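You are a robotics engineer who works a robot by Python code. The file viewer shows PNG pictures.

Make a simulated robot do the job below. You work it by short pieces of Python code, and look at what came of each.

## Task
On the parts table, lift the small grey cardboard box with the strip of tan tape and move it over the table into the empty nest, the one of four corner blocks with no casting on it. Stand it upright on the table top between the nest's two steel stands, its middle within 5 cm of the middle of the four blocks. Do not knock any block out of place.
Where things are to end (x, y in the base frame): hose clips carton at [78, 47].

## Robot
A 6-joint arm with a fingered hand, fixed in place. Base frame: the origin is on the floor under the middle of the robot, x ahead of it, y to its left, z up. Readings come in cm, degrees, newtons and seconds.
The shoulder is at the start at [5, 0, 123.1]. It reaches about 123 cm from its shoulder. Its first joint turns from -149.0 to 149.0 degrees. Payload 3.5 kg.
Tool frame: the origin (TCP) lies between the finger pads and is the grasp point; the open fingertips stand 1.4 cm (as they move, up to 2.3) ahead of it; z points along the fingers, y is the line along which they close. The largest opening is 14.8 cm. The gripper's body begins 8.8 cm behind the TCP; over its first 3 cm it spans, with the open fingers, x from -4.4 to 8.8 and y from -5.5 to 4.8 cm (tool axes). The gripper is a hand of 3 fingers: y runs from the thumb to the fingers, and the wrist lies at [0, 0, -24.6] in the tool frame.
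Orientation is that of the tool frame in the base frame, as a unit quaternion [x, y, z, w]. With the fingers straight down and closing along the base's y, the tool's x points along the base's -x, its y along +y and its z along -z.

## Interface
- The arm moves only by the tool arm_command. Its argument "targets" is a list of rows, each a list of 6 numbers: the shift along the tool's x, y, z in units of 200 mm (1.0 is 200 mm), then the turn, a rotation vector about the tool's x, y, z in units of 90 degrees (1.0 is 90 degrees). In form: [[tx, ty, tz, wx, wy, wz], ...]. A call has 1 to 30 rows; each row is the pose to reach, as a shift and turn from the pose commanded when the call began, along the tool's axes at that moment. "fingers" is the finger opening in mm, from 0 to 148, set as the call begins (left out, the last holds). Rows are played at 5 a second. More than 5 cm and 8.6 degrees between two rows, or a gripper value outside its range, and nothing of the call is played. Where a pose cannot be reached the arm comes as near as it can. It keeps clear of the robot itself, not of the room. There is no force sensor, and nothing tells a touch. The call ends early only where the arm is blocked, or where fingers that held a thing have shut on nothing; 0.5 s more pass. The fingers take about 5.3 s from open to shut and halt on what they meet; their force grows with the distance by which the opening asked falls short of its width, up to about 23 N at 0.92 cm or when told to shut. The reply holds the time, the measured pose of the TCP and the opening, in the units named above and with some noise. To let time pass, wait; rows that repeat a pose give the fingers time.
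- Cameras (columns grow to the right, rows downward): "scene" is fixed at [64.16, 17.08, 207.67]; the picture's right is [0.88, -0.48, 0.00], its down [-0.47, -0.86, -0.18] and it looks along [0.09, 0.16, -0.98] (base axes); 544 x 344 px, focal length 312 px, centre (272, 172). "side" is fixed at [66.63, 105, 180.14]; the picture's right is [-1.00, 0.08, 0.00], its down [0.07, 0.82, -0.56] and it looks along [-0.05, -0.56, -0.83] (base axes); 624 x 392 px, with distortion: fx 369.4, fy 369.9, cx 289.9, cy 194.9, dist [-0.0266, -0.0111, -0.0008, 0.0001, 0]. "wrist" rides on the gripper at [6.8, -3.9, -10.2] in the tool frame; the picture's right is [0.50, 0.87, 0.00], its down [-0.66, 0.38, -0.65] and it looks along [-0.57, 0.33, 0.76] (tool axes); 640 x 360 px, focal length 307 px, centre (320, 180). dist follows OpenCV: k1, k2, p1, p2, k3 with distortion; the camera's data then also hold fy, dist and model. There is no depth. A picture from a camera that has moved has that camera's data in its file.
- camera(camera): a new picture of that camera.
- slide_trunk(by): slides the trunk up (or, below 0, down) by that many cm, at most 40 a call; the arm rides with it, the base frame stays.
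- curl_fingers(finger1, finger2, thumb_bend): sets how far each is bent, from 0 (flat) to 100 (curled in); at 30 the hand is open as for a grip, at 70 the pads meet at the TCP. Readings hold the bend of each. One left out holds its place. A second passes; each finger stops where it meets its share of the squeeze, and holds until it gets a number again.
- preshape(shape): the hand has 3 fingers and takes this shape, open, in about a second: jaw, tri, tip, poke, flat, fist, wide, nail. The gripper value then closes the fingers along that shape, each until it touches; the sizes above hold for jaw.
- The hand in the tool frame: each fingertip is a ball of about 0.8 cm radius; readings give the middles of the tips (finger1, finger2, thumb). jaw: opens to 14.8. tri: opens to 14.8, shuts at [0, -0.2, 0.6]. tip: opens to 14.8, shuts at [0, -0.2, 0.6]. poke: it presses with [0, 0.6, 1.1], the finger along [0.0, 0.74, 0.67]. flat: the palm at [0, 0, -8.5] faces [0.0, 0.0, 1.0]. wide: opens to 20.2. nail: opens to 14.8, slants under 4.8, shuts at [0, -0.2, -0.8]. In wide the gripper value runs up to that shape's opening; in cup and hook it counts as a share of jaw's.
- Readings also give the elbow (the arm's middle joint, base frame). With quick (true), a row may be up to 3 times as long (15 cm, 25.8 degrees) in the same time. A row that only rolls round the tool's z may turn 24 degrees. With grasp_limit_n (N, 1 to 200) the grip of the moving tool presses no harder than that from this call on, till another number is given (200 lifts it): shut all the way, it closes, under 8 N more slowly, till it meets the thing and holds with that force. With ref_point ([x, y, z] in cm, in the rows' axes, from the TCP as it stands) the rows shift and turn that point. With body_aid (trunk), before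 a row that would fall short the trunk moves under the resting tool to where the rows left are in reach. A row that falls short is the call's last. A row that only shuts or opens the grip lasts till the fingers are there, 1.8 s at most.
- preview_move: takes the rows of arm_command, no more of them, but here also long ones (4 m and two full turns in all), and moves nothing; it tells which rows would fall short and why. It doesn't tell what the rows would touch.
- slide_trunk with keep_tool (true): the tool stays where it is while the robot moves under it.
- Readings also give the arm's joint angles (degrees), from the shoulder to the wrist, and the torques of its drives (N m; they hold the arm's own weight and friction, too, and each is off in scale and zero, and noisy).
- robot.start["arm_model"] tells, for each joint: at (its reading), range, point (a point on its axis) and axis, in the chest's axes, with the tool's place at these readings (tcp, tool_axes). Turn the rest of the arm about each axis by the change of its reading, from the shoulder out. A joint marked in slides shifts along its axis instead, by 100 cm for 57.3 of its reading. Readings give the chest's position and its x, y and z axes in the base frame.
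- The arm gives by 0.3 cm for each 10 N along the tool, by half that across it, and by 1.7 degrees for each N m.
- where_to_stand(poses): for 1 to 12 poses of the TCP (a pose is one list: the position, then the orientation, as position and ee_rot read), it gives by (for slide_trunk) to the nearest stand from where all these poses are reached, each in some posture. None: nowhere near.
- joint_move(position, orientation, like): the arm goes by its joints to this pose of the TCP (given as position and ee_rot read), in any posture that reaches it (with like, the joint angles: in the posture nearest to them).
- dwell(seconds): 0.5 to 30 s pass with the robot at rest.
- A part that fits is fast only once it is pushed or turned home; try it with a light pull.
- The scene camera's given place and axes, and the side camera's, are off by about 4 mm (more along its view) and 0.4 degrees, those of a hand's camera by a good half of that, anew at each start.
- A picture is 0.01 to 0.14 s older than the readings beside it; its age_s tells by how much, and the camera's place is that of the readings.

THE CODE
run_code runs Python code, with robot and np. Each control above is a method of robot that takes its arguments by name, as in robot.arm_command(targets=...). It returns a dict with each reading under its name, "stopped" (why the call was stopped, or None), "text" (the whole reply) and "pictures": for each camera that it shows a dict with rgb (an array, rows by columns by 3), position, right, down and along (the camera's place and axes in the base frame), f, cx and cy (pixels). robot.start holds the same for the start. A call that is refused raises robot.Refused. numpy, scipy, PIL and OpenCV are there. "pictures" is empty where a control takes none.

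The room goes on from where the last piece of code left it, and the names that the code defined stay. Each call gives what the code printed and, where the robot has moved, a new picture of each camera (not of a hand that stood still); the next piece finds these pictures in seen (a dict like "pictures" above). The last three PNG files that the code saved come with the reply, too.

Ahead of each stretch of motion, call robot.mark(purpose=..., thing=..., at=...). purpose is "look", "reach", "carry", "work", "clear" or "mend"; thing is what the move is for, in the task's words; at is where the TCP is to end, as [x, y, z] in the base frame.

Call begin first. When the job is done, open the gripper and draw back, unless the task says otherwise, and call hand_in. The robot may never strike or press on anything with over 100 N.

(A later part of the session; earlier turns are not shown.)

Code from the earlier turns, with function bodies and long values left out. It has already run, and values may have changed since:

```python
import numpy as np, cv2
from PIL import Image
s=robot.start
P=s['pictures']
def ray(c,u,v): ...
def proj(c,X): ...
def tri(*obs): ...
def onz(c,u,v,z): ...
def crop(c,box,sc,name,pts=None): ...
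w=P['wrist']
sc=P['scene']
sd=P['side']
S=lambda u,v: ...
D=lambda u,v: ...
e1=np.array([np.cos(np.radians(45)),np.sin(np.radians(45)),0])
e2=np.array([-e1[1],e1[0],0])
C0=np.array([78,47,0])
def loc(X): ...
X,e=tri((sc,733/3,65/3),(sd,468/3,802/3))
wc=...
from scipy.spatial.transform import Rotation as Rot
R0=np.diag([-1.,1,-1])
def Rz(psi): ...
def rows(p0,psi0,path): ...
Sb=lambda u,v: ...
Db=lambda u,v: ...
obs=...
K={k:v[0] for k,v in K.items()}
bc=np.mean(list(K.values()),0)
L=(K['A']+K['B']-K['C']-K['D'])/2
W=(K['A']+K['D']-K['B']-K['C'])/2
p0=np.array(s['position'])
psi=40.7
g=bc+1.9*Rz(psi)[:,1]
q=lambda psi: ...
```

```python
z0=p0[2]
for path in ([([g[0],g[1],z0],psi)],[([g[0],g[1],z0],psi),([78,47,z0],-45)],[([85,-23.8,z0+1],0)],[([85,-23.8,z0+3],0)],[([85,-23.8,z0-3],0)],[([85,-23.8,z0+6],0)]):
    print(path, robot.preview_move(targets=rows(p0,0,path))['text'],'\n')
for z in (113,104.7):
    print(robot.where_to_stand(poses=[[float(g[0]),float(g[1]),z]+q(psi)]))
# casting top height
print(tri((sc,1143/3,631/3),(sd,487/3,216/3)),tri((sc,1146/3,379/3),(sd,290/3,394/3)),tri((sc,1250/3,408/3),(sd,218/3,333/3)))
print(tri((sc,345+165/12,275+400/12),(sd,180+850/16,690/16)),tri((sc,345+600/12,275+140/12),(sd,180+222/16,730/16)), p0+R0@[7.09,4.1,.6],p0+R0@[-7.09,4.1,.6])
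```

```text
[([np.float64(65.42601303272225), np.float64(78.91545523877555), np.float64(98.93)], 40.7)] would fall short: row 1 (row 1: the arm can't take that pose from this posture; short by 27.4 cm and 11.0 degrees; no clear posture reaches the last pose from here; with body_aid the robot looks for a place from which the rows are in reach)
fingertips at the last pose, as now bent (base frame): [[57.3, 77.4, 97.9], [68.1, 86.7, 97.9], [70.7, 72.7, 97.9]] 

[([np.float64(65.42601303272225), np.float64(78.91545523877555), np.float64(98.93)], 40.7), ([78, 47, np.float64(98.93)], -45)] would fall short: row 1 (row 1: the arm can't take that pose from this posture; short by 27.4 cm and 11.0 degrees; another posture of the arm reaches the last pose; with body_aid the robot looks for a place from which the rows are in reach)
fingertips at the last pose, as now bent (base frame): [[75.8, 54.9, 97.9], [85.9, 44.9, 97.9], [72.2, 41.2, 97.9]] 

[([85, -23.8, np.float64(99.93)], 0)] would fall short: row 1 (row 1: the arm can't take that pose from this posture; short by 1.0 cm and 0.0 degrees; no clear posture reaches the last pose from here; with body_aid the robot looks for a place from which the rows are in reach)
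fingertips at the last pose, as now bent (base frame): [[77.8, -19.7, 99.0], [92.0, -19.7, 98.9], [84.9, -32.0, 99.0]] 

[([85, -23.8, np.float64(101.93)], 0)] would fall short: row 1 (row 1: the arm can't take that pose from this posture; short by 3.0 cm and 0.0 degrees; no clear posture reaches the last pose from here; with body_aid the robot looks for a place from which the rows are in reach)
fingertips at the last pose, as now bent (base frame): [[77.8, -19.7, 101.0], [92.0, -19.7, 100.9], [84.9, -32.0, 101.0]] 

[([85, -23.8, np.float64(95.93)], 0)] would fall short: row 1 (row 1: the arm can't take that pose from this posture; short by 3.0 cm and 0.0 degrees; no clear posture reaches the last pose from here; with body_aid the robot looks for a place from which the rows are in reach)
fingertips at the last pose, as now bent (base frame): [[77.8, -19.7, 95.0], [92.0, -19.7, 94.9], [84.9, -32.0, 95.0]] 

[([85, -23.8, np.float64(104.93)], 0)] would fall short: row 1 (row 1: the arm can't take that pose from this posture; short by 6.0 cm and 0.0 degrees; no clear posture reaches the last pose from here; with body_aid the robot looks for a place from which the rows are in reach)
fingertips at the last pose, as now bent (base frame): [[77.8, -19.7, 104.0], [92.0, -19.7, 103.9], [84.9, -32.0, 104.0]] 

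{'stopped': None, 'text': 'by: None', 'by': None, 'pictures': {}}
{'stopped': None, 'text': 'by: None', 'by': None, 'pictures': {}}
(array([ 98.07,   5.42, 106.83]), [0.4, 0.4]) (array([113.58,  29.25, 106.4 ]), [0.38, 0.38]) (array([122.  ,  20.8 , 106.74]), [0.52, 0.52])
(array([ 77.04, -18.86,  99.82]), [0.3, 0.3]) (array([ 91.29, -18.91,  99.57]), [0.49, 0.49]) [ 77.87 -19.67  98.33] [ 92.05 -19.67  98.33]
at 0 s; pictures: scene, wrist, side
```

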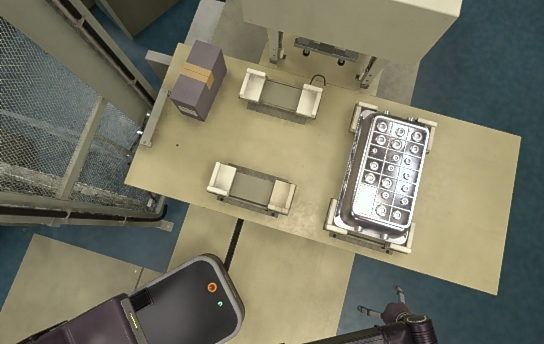

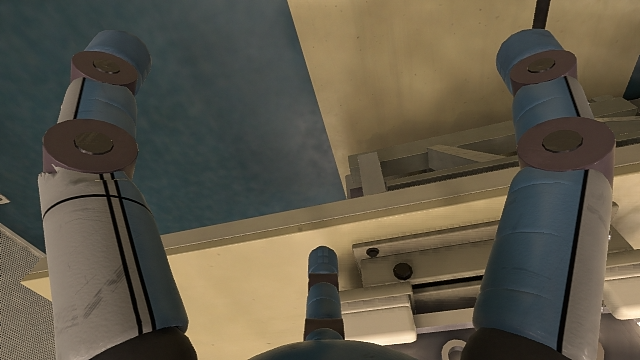

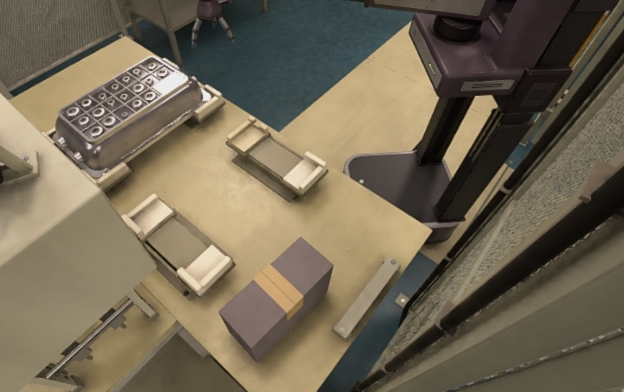

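```python
def pol(r,h,z): return np.array([5+r*np.cos(np.radians(h)),r*np.sin(np.radians(h)),z])
h0=np.degrees(np.arctan2(p0[1],p0[0]-5));r0=np.hypot(p0[1],p0[0]-5);print(h0,r0)
for r in (60,88,92,95,97,98,99,100):
    print(r,robot.preview_move(targets=rows(p0,0,[(pol(r,h0,z0),0)]))['text'].split('\n')[0])
for h in (20,35,45,52.5):
    path=[(pol(r0,h0+(h-h0)*t,z0),psi*t) for t in np.linspace(0,1,25)[1:]]
    print('h',h,robot.preview_move(targets=rows(p0,0,path))['text'].split('\n')[0])
for r in (90,94,96,97,98,99):
    print(r,robot.where_to_stand(poses=[[float(x) for x in pol(r,52.5,105)]+q(psi)])['text'])
```

```text
-16.555825811344437 83.41831034011658
60 every row is in reach
88 every row is in reach
92 every row is in reach
95 every row is in reach
97 every row is in reach
98 every row is in reach
99 every row is in reach
100 would fall short: row 1 (row 1: joint 2, 3 at its end (1 is at the shoulder); short by 0.7 cm and 0.0 degrees; no clear posture reaches the last pose from here; with body_aid the robot looks for a place from which the rows are in reach)
h 20 every row is in reach
h 35 every row is in reach
h 45 every row is in reach
h 52.5 would fall short: row 16 (row 16: the arm can't take that pose from this posture; short by 1.1 cm and 0.0 degrees; another posture of the arm reaches the last pose; with body_aid the robot looks for a place from which the rows are in reach)
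90 by: None
94 by: None
96 by: None
97 by: None
98 by: None
99 by: None
at 0 s; pictures: scene, wrist, side
```

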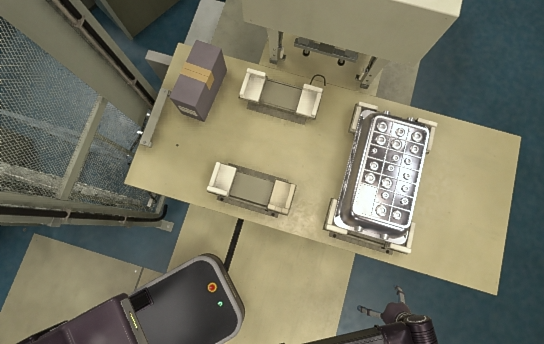

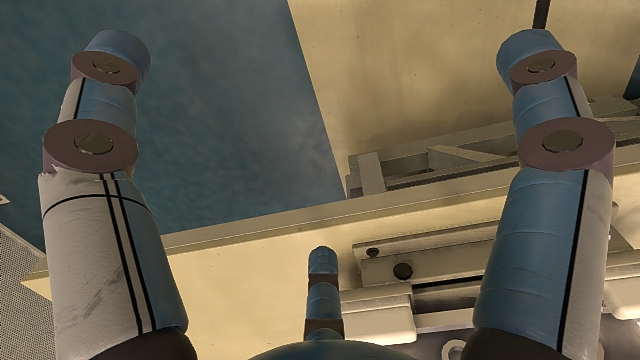

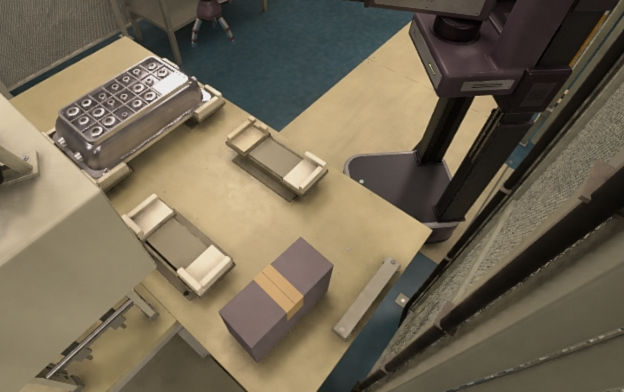

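```python
g2=g-0.8*np.array([np.cos(np.radians(psi)),np.sin(np.radians(psi)),0]);print(g2,np.hypot(g2[0]-5,g2[1]))
for n in (24,27,30):
    path=[(p0+(np.r_[g2[:2],z0]-p0)*t,psi*t) for t in np.linspace(0,1,n+1)[1:]]
    print(n,robot.preview_move(targets=rows(p0,0,path))['text'].split('\n')[0])
for h in (45,48,50,52.5,52.5,55,60):
  for n in (24,30):
    path=[(pol(r0,h0+(h-h0)*t,z0),psi*t) for t in np.linspace(0,1,n+1)[1:]]
    print('h',h,n,robot.preview_move(targets=rows(p0,0,path))['text'].split('\n')[0])
for dz in (0,5,10,15):
    print(dz,robot.where_to_stand(poses=[[float(g2[0]),float(g2[1]),float(z0+dz)]+q(psi)])['text'])
```

```text
[ 64.81950556  78.39377652 105.68      ] 98.61012849747478
24 would fall short: row 16 (row 16: the arm can't take that pose from this posture; short by 1.1 cm and 0.0 degrees; no clear posture reaches the last pose from here; with body_aid the robot looks for a place from which the rows are in reach)
27 every row is in reach
30 every row is in reach
h 45 24 every row is in reach
h 45 30 every row is in reach
h 48 24 every row is in reach
h 48 30 every row is in reach
h 50 24 every row is in reach
h 50 30 every row is in reach
h 52.5 24 would fall short: row 16 (row 16: the arm can't take that pose from this posture; short by 1.1 cm and 0.0 degrees; another posture of the arm reaches the last pose; with body_aid the robot looks for a place from which the rows are in reach)
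h 52.5 30 every row is in reach
h 52.5 24 would fall short: row 16 (row 16: the arm can't take that pose from this posture; short by 1.1 cm and 0.0 degrees; another posture of the arm reaches the last pose; with body_aid the robot looks for a place from which the rows are in reach)
h 52.5 30 every row is in reach
h 55 24 would fall short: row 16 (row 16: the arm can't take that pose from this posture; short by 1.1 cm and 0.0 degrees; another posture of the arm reaches the last pose; with body_aid the robot looks for a place from which the rows are in reach)
h 55 30 every row is in reach
h 60 24 would fall short: row 16 (row 16: the arm can't take that pose from this posture; short by 1.2 cm and 0.0 degrees; another posture of the arm reaches the last pose; with body_aid the robot looks for a place from which the rows are in reach)
h 60 30 every row is in reach
0 by: None
5 by: None
10 by: None
15 by: None
at 0 s; pictures: scene, wrist, side
```

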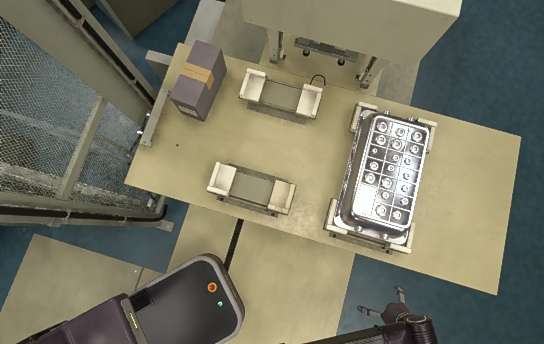

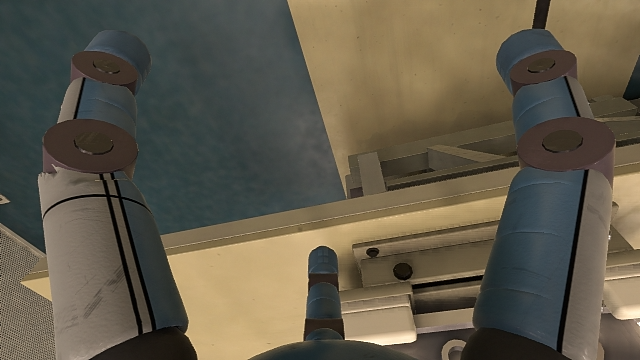

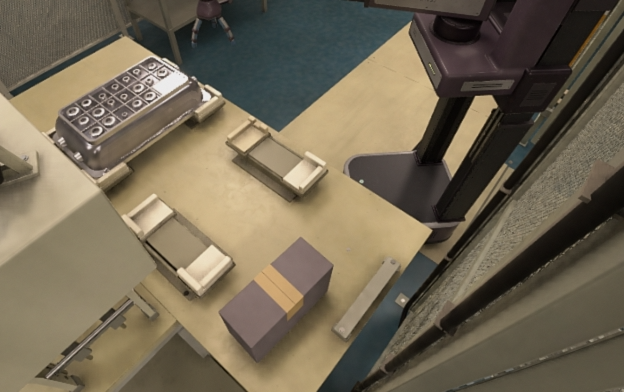

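```python
def prof(n,k=2):
    w=np.ones(n)
    for i in range(k): w[i]=w[-1-i]=(i+1)/(k+1)
    return np.cumsum(w)/w.sum()
def yaw(r):
    M=Rot.from_quat(r['ee_rot']).as_matrix();return np.degrees(np.arctan2(-M[0,1],M[1,1]))
robot.mark(purpose='reach',thing='small grey cardboard box with the strip of tan tape',at=[float(g2[0]),float(g2[1]),104.5])
r=robot.slide_trunk(by=14);print(r['text'])
r=robot.preshape(shape='wide');print(r['text'])
pa=np.array(r['position']);ya=yaw(r)
path=[(pa+(np.r_[g2[:2],pa[2]]-pa)*t,ya+(psi-ya)*t) for t in prof(30)]
T=rows(pa,ya,path)
pv=robot.preview_move(targets=T)['text'];print(pv)
if pv.startswith('every row') and pa[2]>111.5:
    r=robot.arm_command(targets=T);print(r['text'])
```

```text
clock: 2.1
position: [84.85, -23.7, 113.0]
ee_rot: [0.001, 1.0, 0.001, -0.001]
gripper_width: 14.79
shape: jaw
bend: [30.0, 30.0, 30.0]
fingertips: [[7.09, 4.05, 0.57], [-7.06, 4.15, 0.63], [0.0, -8.2, 0.61]]
joint angles: [16.6, 0.0, 9.9, 12.6, 0.0, -90.0, -106.6]
joint torques: [-0.05, 0.02, 0.04, -0.32, -0.02, 0.01, 0.02]
elbow: [75.52, -20.96, 136.86]
trunk travel left (down, up): [-88.6, 8.4]
chest position: [0.05, -0.02, 137.59]
chest axes: [[1.0, 0.0, 0.0], [0.0, 1.0, 0.0], [0.0, 0.0, 1.0]]
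clock: 3.0
position: [84.85, -23.71, 112.98]
ee_rot: [0.001, 1.0, 0.001, -0.001]
gripper_width: 20.06
shape: wide
bend: [6.0, 6.0, 0.0]
fingertips: [[9.44, 5.52, -1.08], [-9.39, 5.5, -1.16], [0.01, -10.87, -1.3]]
joint angles: [16.6, 0.0, 9.9, 12.6, 0.0, -90.0, -106.6]
joint torques: [-0.05, 0.02, 0.07, 0.2, -0.01, -0.01, 0.02]
elbow: [75.52, -20.96, 136.86]
trunk travel left (down, up): [-88.6, 8.4]
chest position: [0.05, -0.02, 137.57]
chest axes: [[1.0, 0.0, 0.0], [0.0, 1.0, 0.0], [0.0, 0.0, 1.0]]
every row is in reach
fingertips at the last pose, as now bent (base frame): [[53.9, 76.3, 113.6], [68.3, 88.7, 113.6], [71.8, 70.1, 113.8]]
clock: 9.4
position: [64.45, 78.36, 112.88]
ee_rot: [-0.347, 0.938, -0.002, -0.002]
gripper_width: 20.06
shape: wide
bend: [5.0, 5.0, 0.0]
fingertips: [[9.52, 5.52, -1.14], [-9.56, 5.56, -1.2], [0.0, -10.92, -1.4]]
joint angles: [-52.8, 0.0, 15.3, 15.9, -0.1, -90.3, -77.8]
joint torques: [-0.3, 0.02, -0.02, -0.46, 0.01, 0.06, 0.07]
elbow: [58.58, 70.65, 137.39]
joints allow a turn about the tool's z of: [0.0, 0.0]
trunk travel left (down, up): [-88.6, 8.4]
chest position: [0.04, 0.03, 137.57]
chest axes: [[1.0, 0.0, 0.0], [0.0, 1.0, -0.0004], [0.0, 0.0004, 1.0]]
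at 9 s; pictures: scene, wrist, side
```

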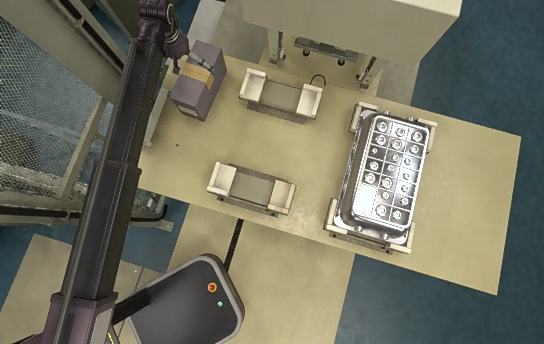

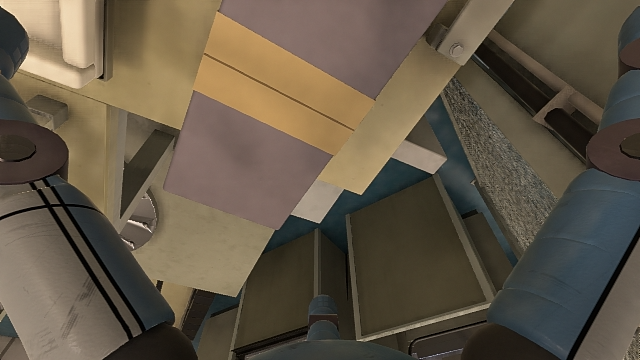

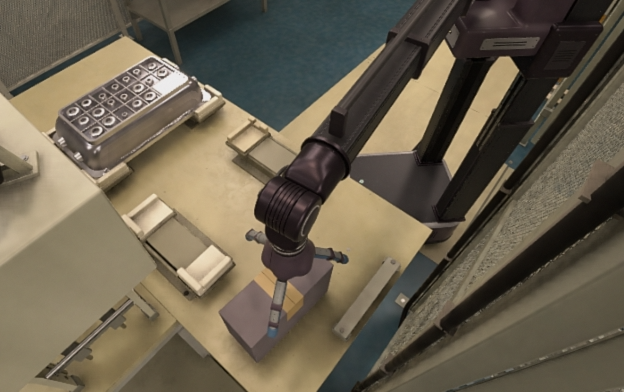

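```python
H=dict(seen);w=H['wrist'];print({a:b for a,b in w.items() if a!='rgb'})
crop(w,(140,0,460,250),5,'a.png',pts=list(K.values()))
M=Rot.from_quat(r['ee_rot']).as_matrix();tips=[np.array(r['position'])+M@t for t in r['fingertips']]
crop(H['side'],(205,205,365,375),8,'b.png',pts=tips)
crop(H['scene'],(140,10,250,130),10,'c.png',pts=tips)
```

```text
{'position': array([ 61.82,  71.05, 123.24]), 'right': array([-9.433e-01,  3.320e-01,  3.000e-04]), 'down': array([0.2524, 0.7168, 0.6499]), 'along': array([ 0.2157,  0.6132, -0.7599]), 'f': 306.8, 'cx': 320.0, 'cy': 180.0, 'age_s': 0.057}
at 9 s; pictures: a.png, b.png, c.png
```

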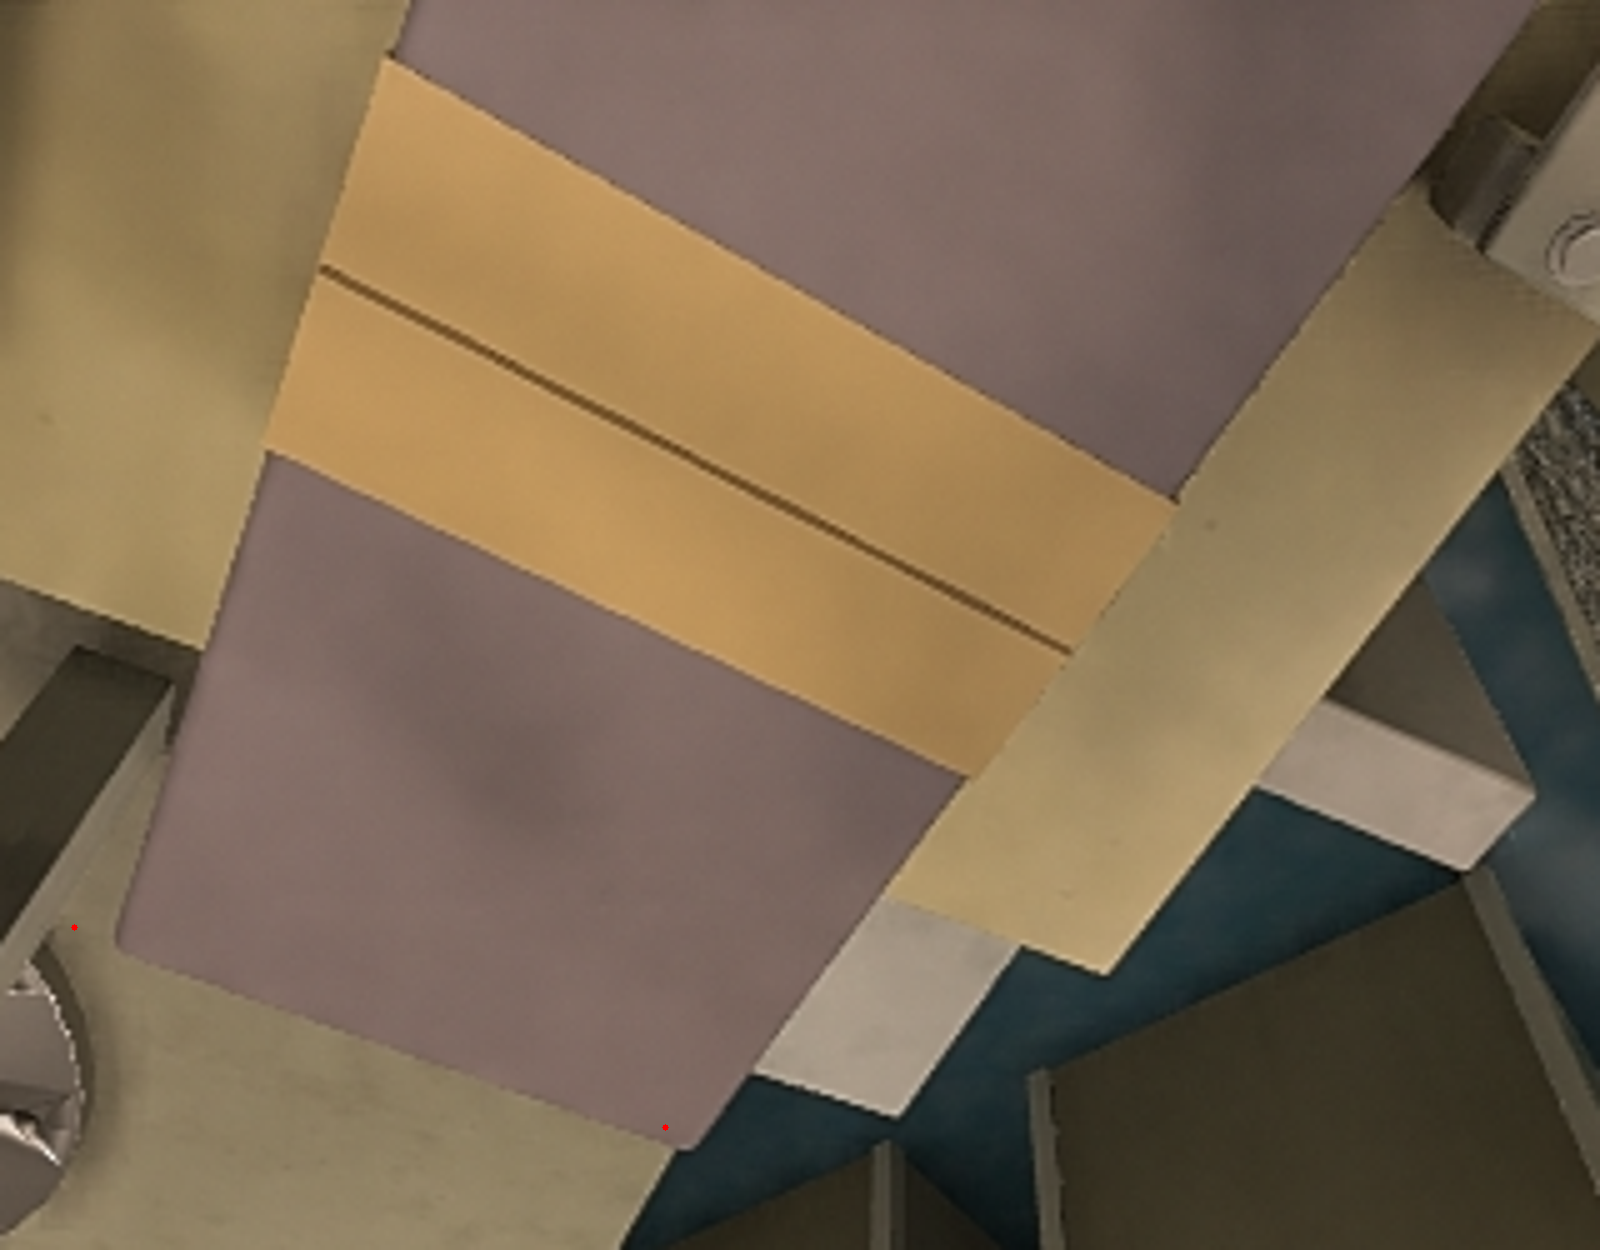

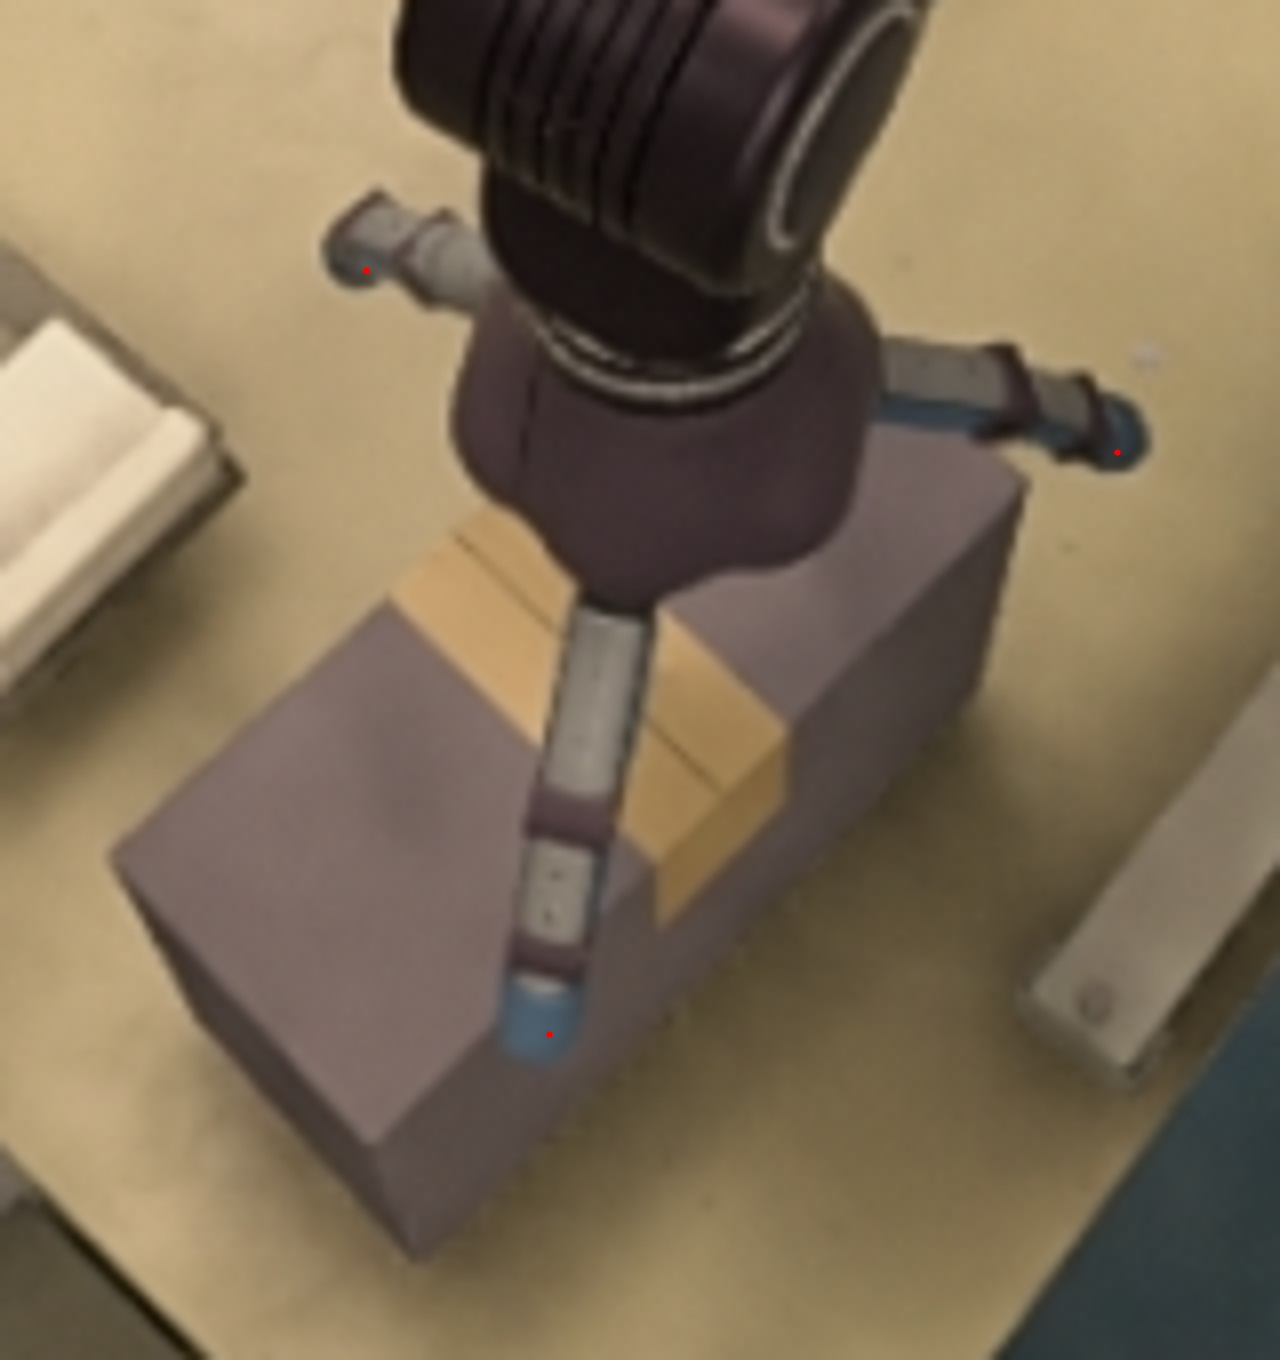

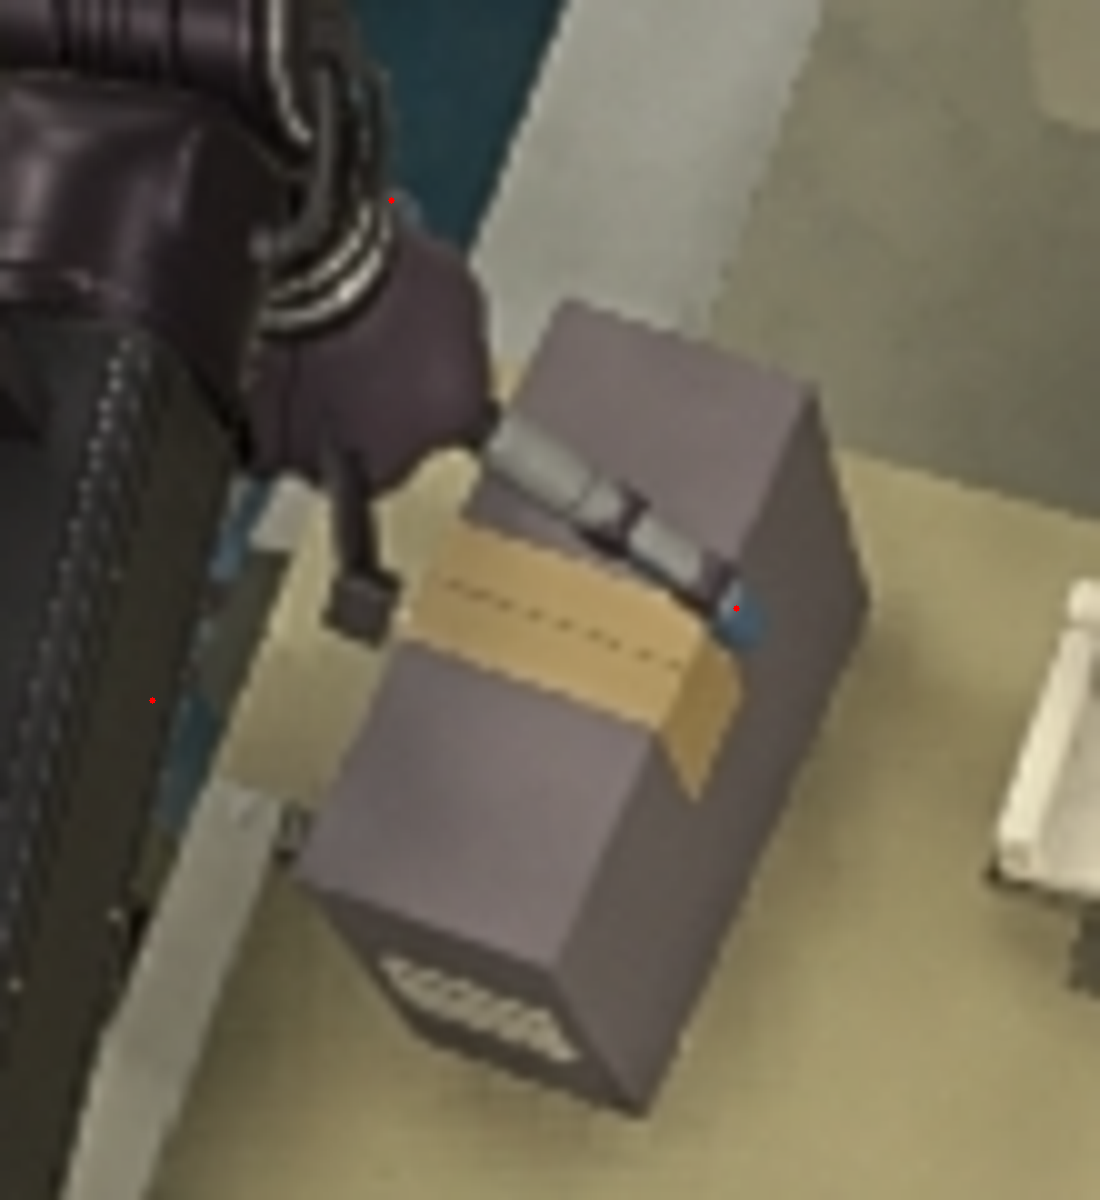

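```python
sc2=dict(sc);sc2['cx']+=0.3;sc2['cy']+=0.9
sd2=dict(sd);sd2['cx']-=9/8;sd2['cy']-=14/8
pos=np.array(r['position']);Rt=Rz(yaw(r));print(yaw(r))
K2={}
for k,(a,b) in obs.items():
    X,e=tri((sc2,)+a[1:],(sd2,)+b[1:]);K2[k]=X;print(k,X,e,(Rt.T@(X-pos)).round(2))
Wp={'B':(116,947),'A':(694,1152),'t1':(387,57),'t2':(265,448),'t3':(1179,505),'t4':(973,779),'s1':(321,267),'s2':(1072,653)}
for z in (104.8,105.2,105.6):
    o={k:(Rt.T@(onz(w,140+u/5,v/5,z)-pos)).round(2)[:2] for k,(u,v) in Wp.items()};print(z,o,'width',o['A'][1]-o['B'][1])
```

```text
40.60284789390584
A [ 72.4   89.32 105.47] [0.08, 0.08] [-13.17   3.15   7.41]
B [ 78.83  81.91 105.64] [0.06, 0.06] [-13.23  -6.66   7.24]
C [ 60.73  66.36 105.79] [0.02, 0.02] [10.63 -6.69  7.09]
D [ 54.38  73.82 105.66] [0.08, 0.08] [10.6   3.11  7.22]
104.8 {'B': array([-14.14,  -6.47]), 'A': array([-14.09,   3.82]), 't1': array([ 0.67, -6.7 ]), 't2': array([-4.41, -6.65]), 't3': array([0.73, 3.82]), 't4': array([-4.32,  3.81]), 's1': array([-1.86, -6.68]), 's2': array([-1.8 ,  3.86])} width 10.29
105.2 {'B': array([-13.69,  -6.42]), 'A': array([-13.63,   3.66]), 't1': array([ 0.8 , -6.64]), 't2': array([-4.17, -6.59]), 't3': array([0.88, 3.65]), 't4': array([-4.08,  3.64]), 's1': array([-1.66, -6.62]), 's2': array([-1.61,  3.69])} width 10.08
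105.6 {'B': array([-13.23,  -6.37]), 'A': array([-13.19,   3.49]), 't1': array([ 0.93, -6.58]), 't2': array([-3.92, -6.54]), 't3': array([1.01, 3.48]), 't4': array([-3.84,  3.48]), 's1': array([-1.48, -6.55]), 's2': array([-1.42,  3.53])} width 9.86
at 9 s; pictures: none, as the robot has not moved
```

```python
robot.mark(purpose='reach',thing='small grey cardboard box with the strip of tan tape',at=[64.5,78.4,104.5])
r=robot.slide_trunk(by=-8.4);print(r['text'])
if not r['stopped']:
    r=robot.arm_command(targets=[[0]*6]*2,fingers=0);print(r['text'])
```

```text
clock: 11.0
position: [64.47, 78.25, 104.55]
ee_rot: [-0.347, 0.938, -0.001, -0.001]
gripper_width: 20.06
shape: wide
bend: [5.0, 5.0, 0.0]
fingertips: [[9.52, 5.52, -1.14], [-9.56, 5.56, -1.2], [0.0, -10.92, -1.4]]
joint angles: [-52.7, 0.0, 15.3, 15.9, 0.0, -90.2, -77.8]
joint torques: [-0.39, 0.02, 0.09, -0.02, -0.06, -0.02, 0.03]
elbow: [58.72, 70.28, 128.63]
trunk travel left (down, up): [-80.2, 16.8]
chest position: [0.11, 0.04, 129.2]
chest axes: [[1.0, 0.0, 0.0], [0.0, 1.0, -0.0001], [0.0, 0.0001, 1.0]]
clock: 15.4
position: [64.48, 78.28, 104.5]
ee_rot: [-0.346, 0.938, 0.004, -0.003]
gripper_width: 10.99
shape: wide
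bend: [44.0, 45.0, 38.0]
fingertips: [[4.55, 3.39, 0.79], [-4.22, 3.44, 0.68], [0.02, -7.36, 0.58]]
joint angles: [-52.6, 0.0, 15.2, 15.9, 0.6, -89.9, -77.9]
joint torques: [0.26, 0.03, -1.05, -0.79, -0.42, -0.43, 0.01]
elbow: [58.53, 69.94, 128.7]
joints allow a turn about the tool's z of: [250.0, -90.0]
trunk travel left (down, up): [-80.2, 16.8]
chest position: [0.14, 0.07, 129.19]
chest axes: [[1.0, -0.0004, -0.0002], [0.0004, 1.0, -0.0004], [0.0002, 0.0004, 1.0]]
at 15 s; pictures: scene, wrist, side
```

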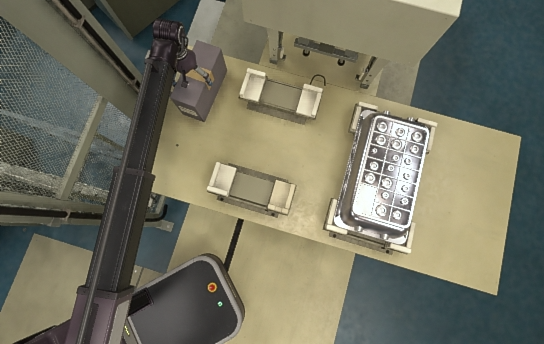

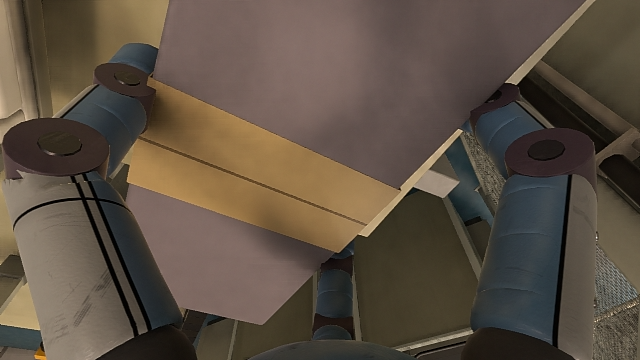

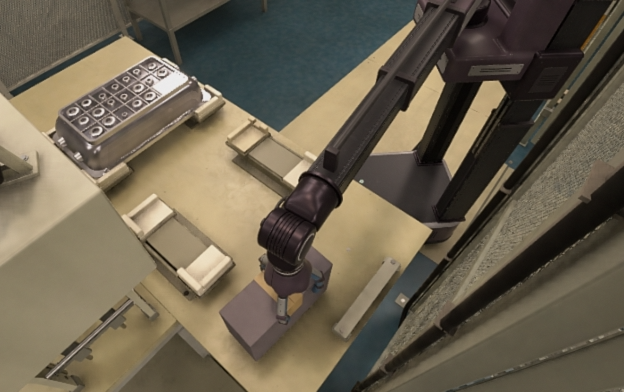

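```python
G=dict(seen);rg=r
crop(G['wrist'],(0,0,640,360),2,'a.png')
M=Rot.from_quat(r['ee_rot']).as_matrix();tips=[np.array(r['position'])+M@t for t in r['fingertips']]
a=dict(sd2);a['rgb']=G['side']['rgb'];b=dict(sc2);b['rgb']=G['scene']['rgb']
crop(a,(205,205,365,375),8,'b.png',pts=tips+list(K2.values()))
crop(b,(140,10,250,130),10,'c.png',pts=tips+list(K2.values()))
```

```text
at 15 s; pictures: a.png, b.png, c.png
```

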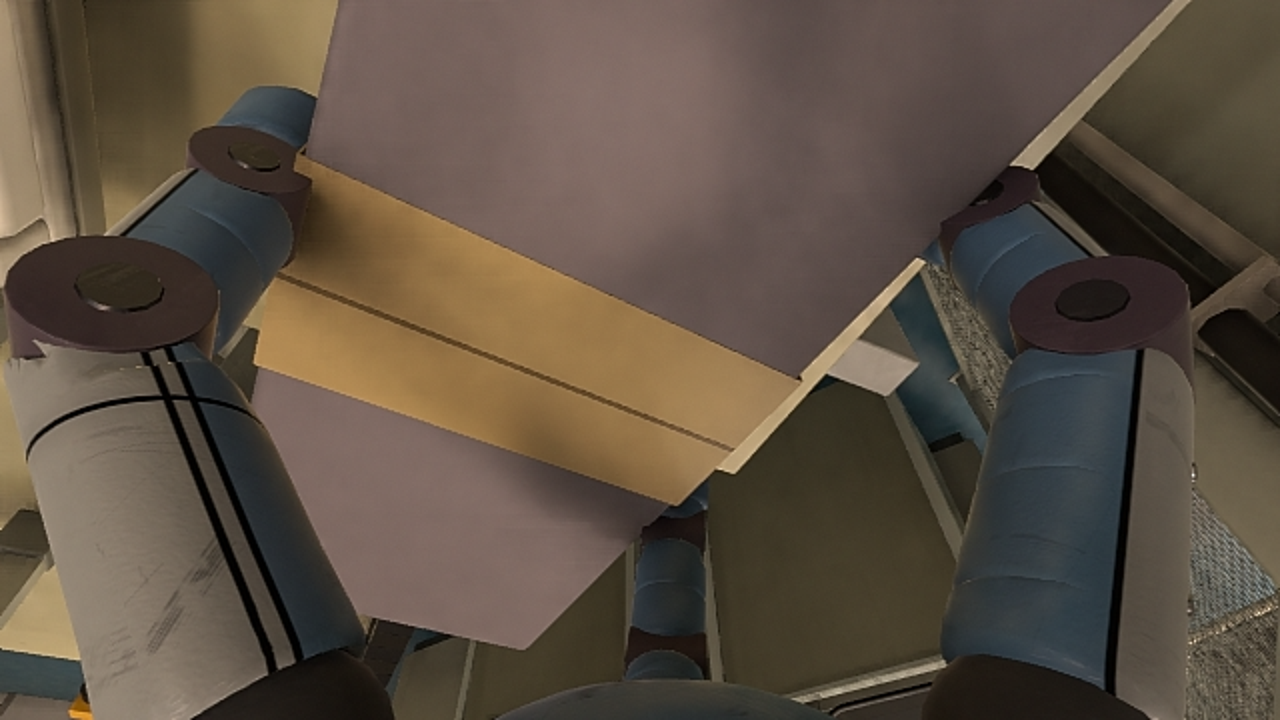

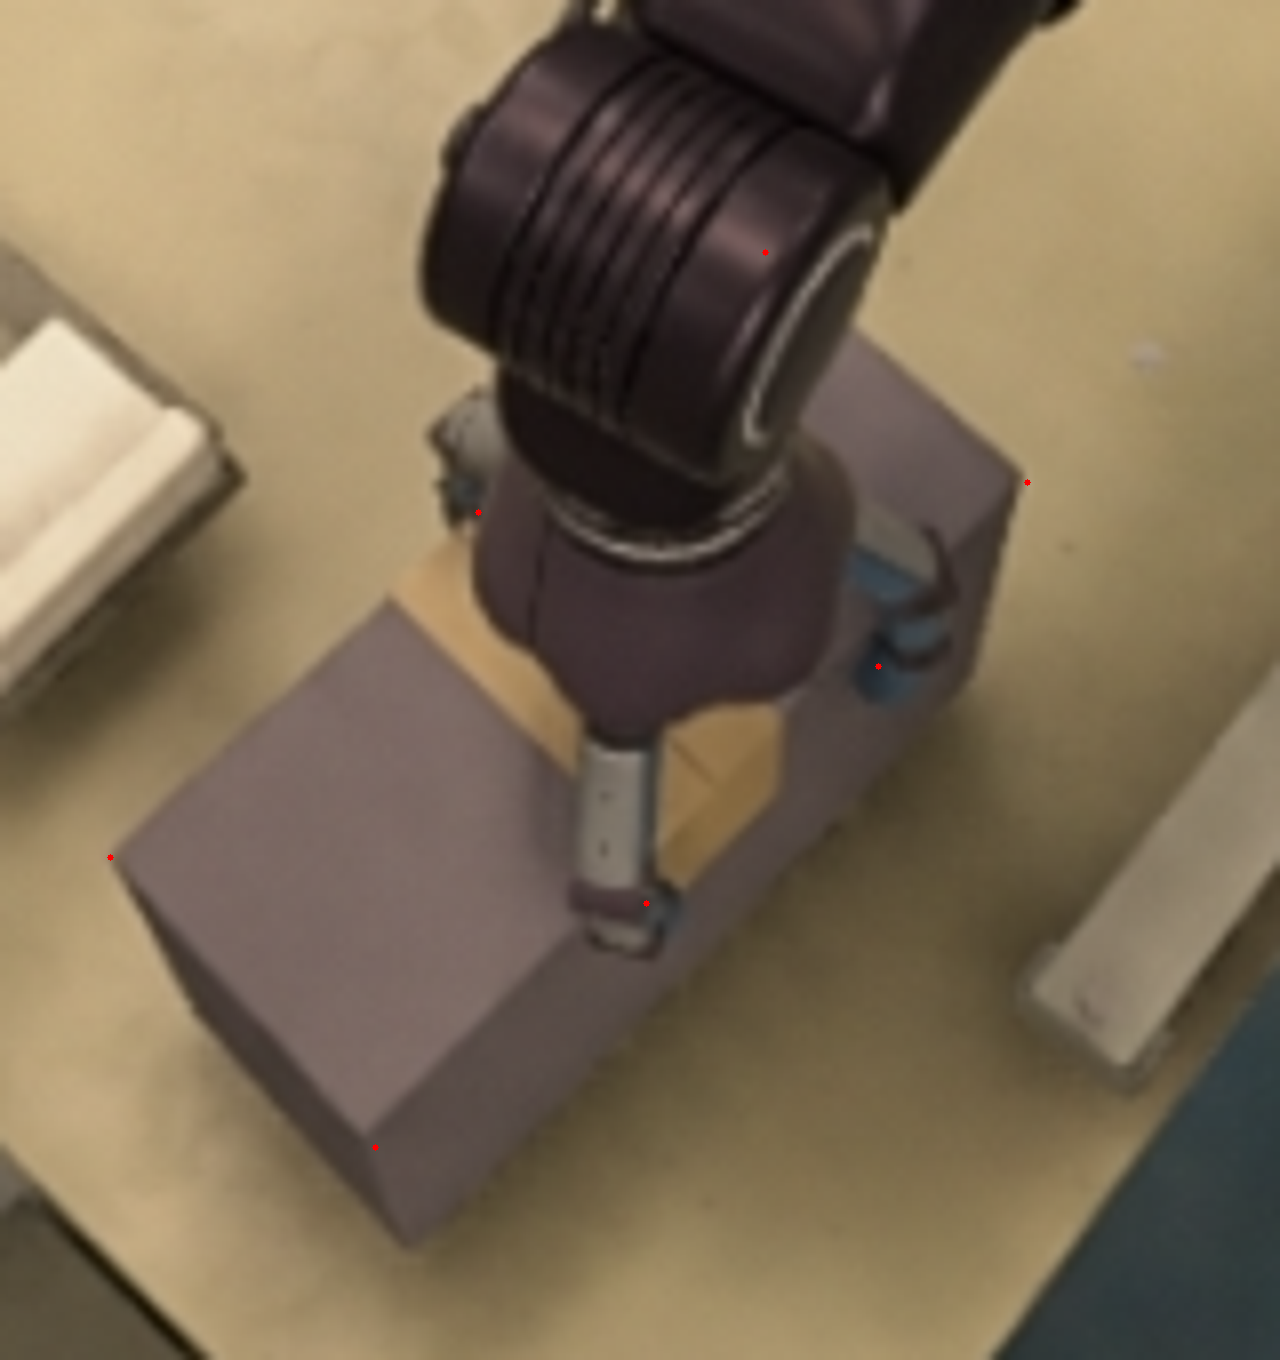

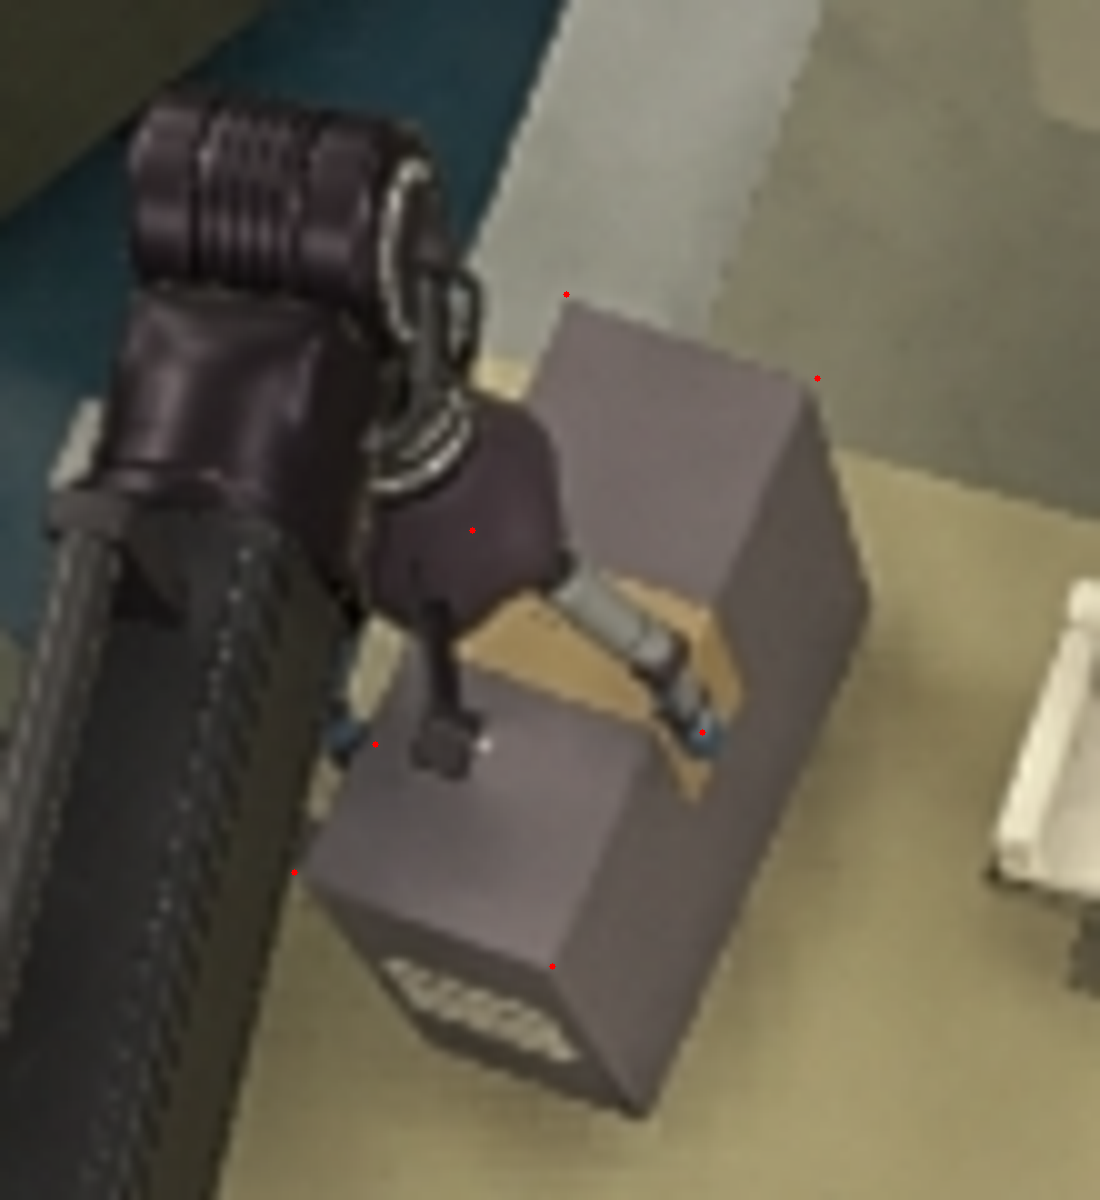

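```python
robot.mark(purpose='carry',thing='small grey cardboard box with the strip of tan tape',at=[78.1,49.2,104.5])
r=robot.slide_trunk(by=13);print(r['text'])
```

```text
clock: 17.5
position: [64.55, 78.24, 115.45]
ee_rot: [-0.348, 0.938, -0.001, 0.002]
gripper_width: 3.38
shape: wide
bend: [73.0, 75.0, 62.0]
fingertips: [[0.74, 0.2, -0.35], [-0.25, 0.0, -0.53], [0.01, -1.23, -0.32]]
joint angles: [-52.7, 0.0, 15.2, 15.9, -0.1, -89.8, -77.8]
joint torques: [0.22, 0.01, 0.02, 0.01, -0.02, 0.06, 0.01]
elbow: [58.44, 70.21, 139.49]
trunk travel left (down, up): [-91.1, 5.9]
chest position: [0.02, 0.05, 139.96]
chest axes: [[1.0, 0.0, -0.0001], [0.0, 1.0, -0.0006], [0.0001, 0.0006, 1.0]]
stopped: the held thing left the tool; the commanded pose is now the measured one
at 18 s; pictures: scene, wrist, side
```

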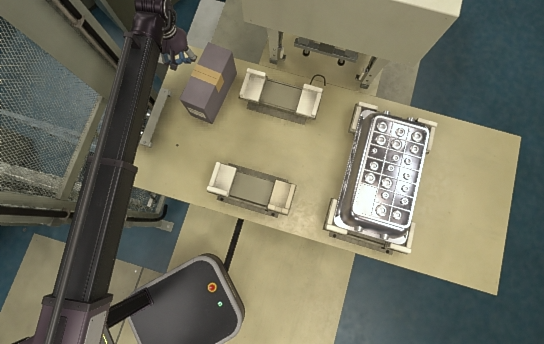

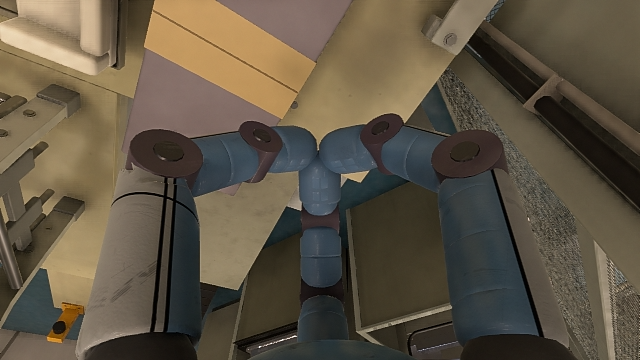

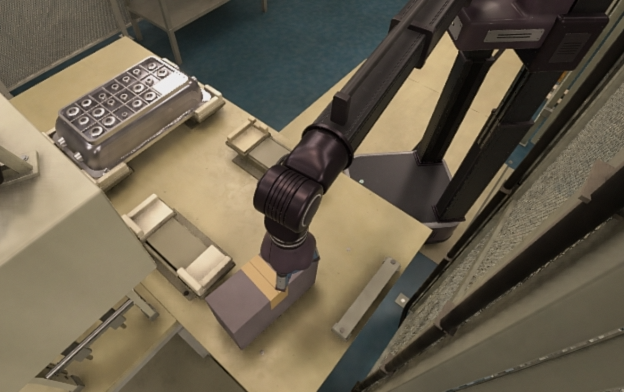

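```python
N={}
for c in ('scene','side','wrist'):
    x=robot.camera(camera=c);N[c]=x['pictures'][c];print(x['text'][:200])
a=dict(sd2);a['rgb']=N['side']['rgb'];b=dict(sc2);b['rgb']=N['scene']['rgb']
crop(N['wrist'],(0,0,640,360),2,'a.png')
crop(a,(175,205,365,375),7,'b.png',pts=list(K2.values()))
crop(b,(150,20,270,135),10,'c.png',pts=list(K2.values()))
```

```text
taken
taken
taken
at 20 s; pictures: a.png, b.png, c.png
```

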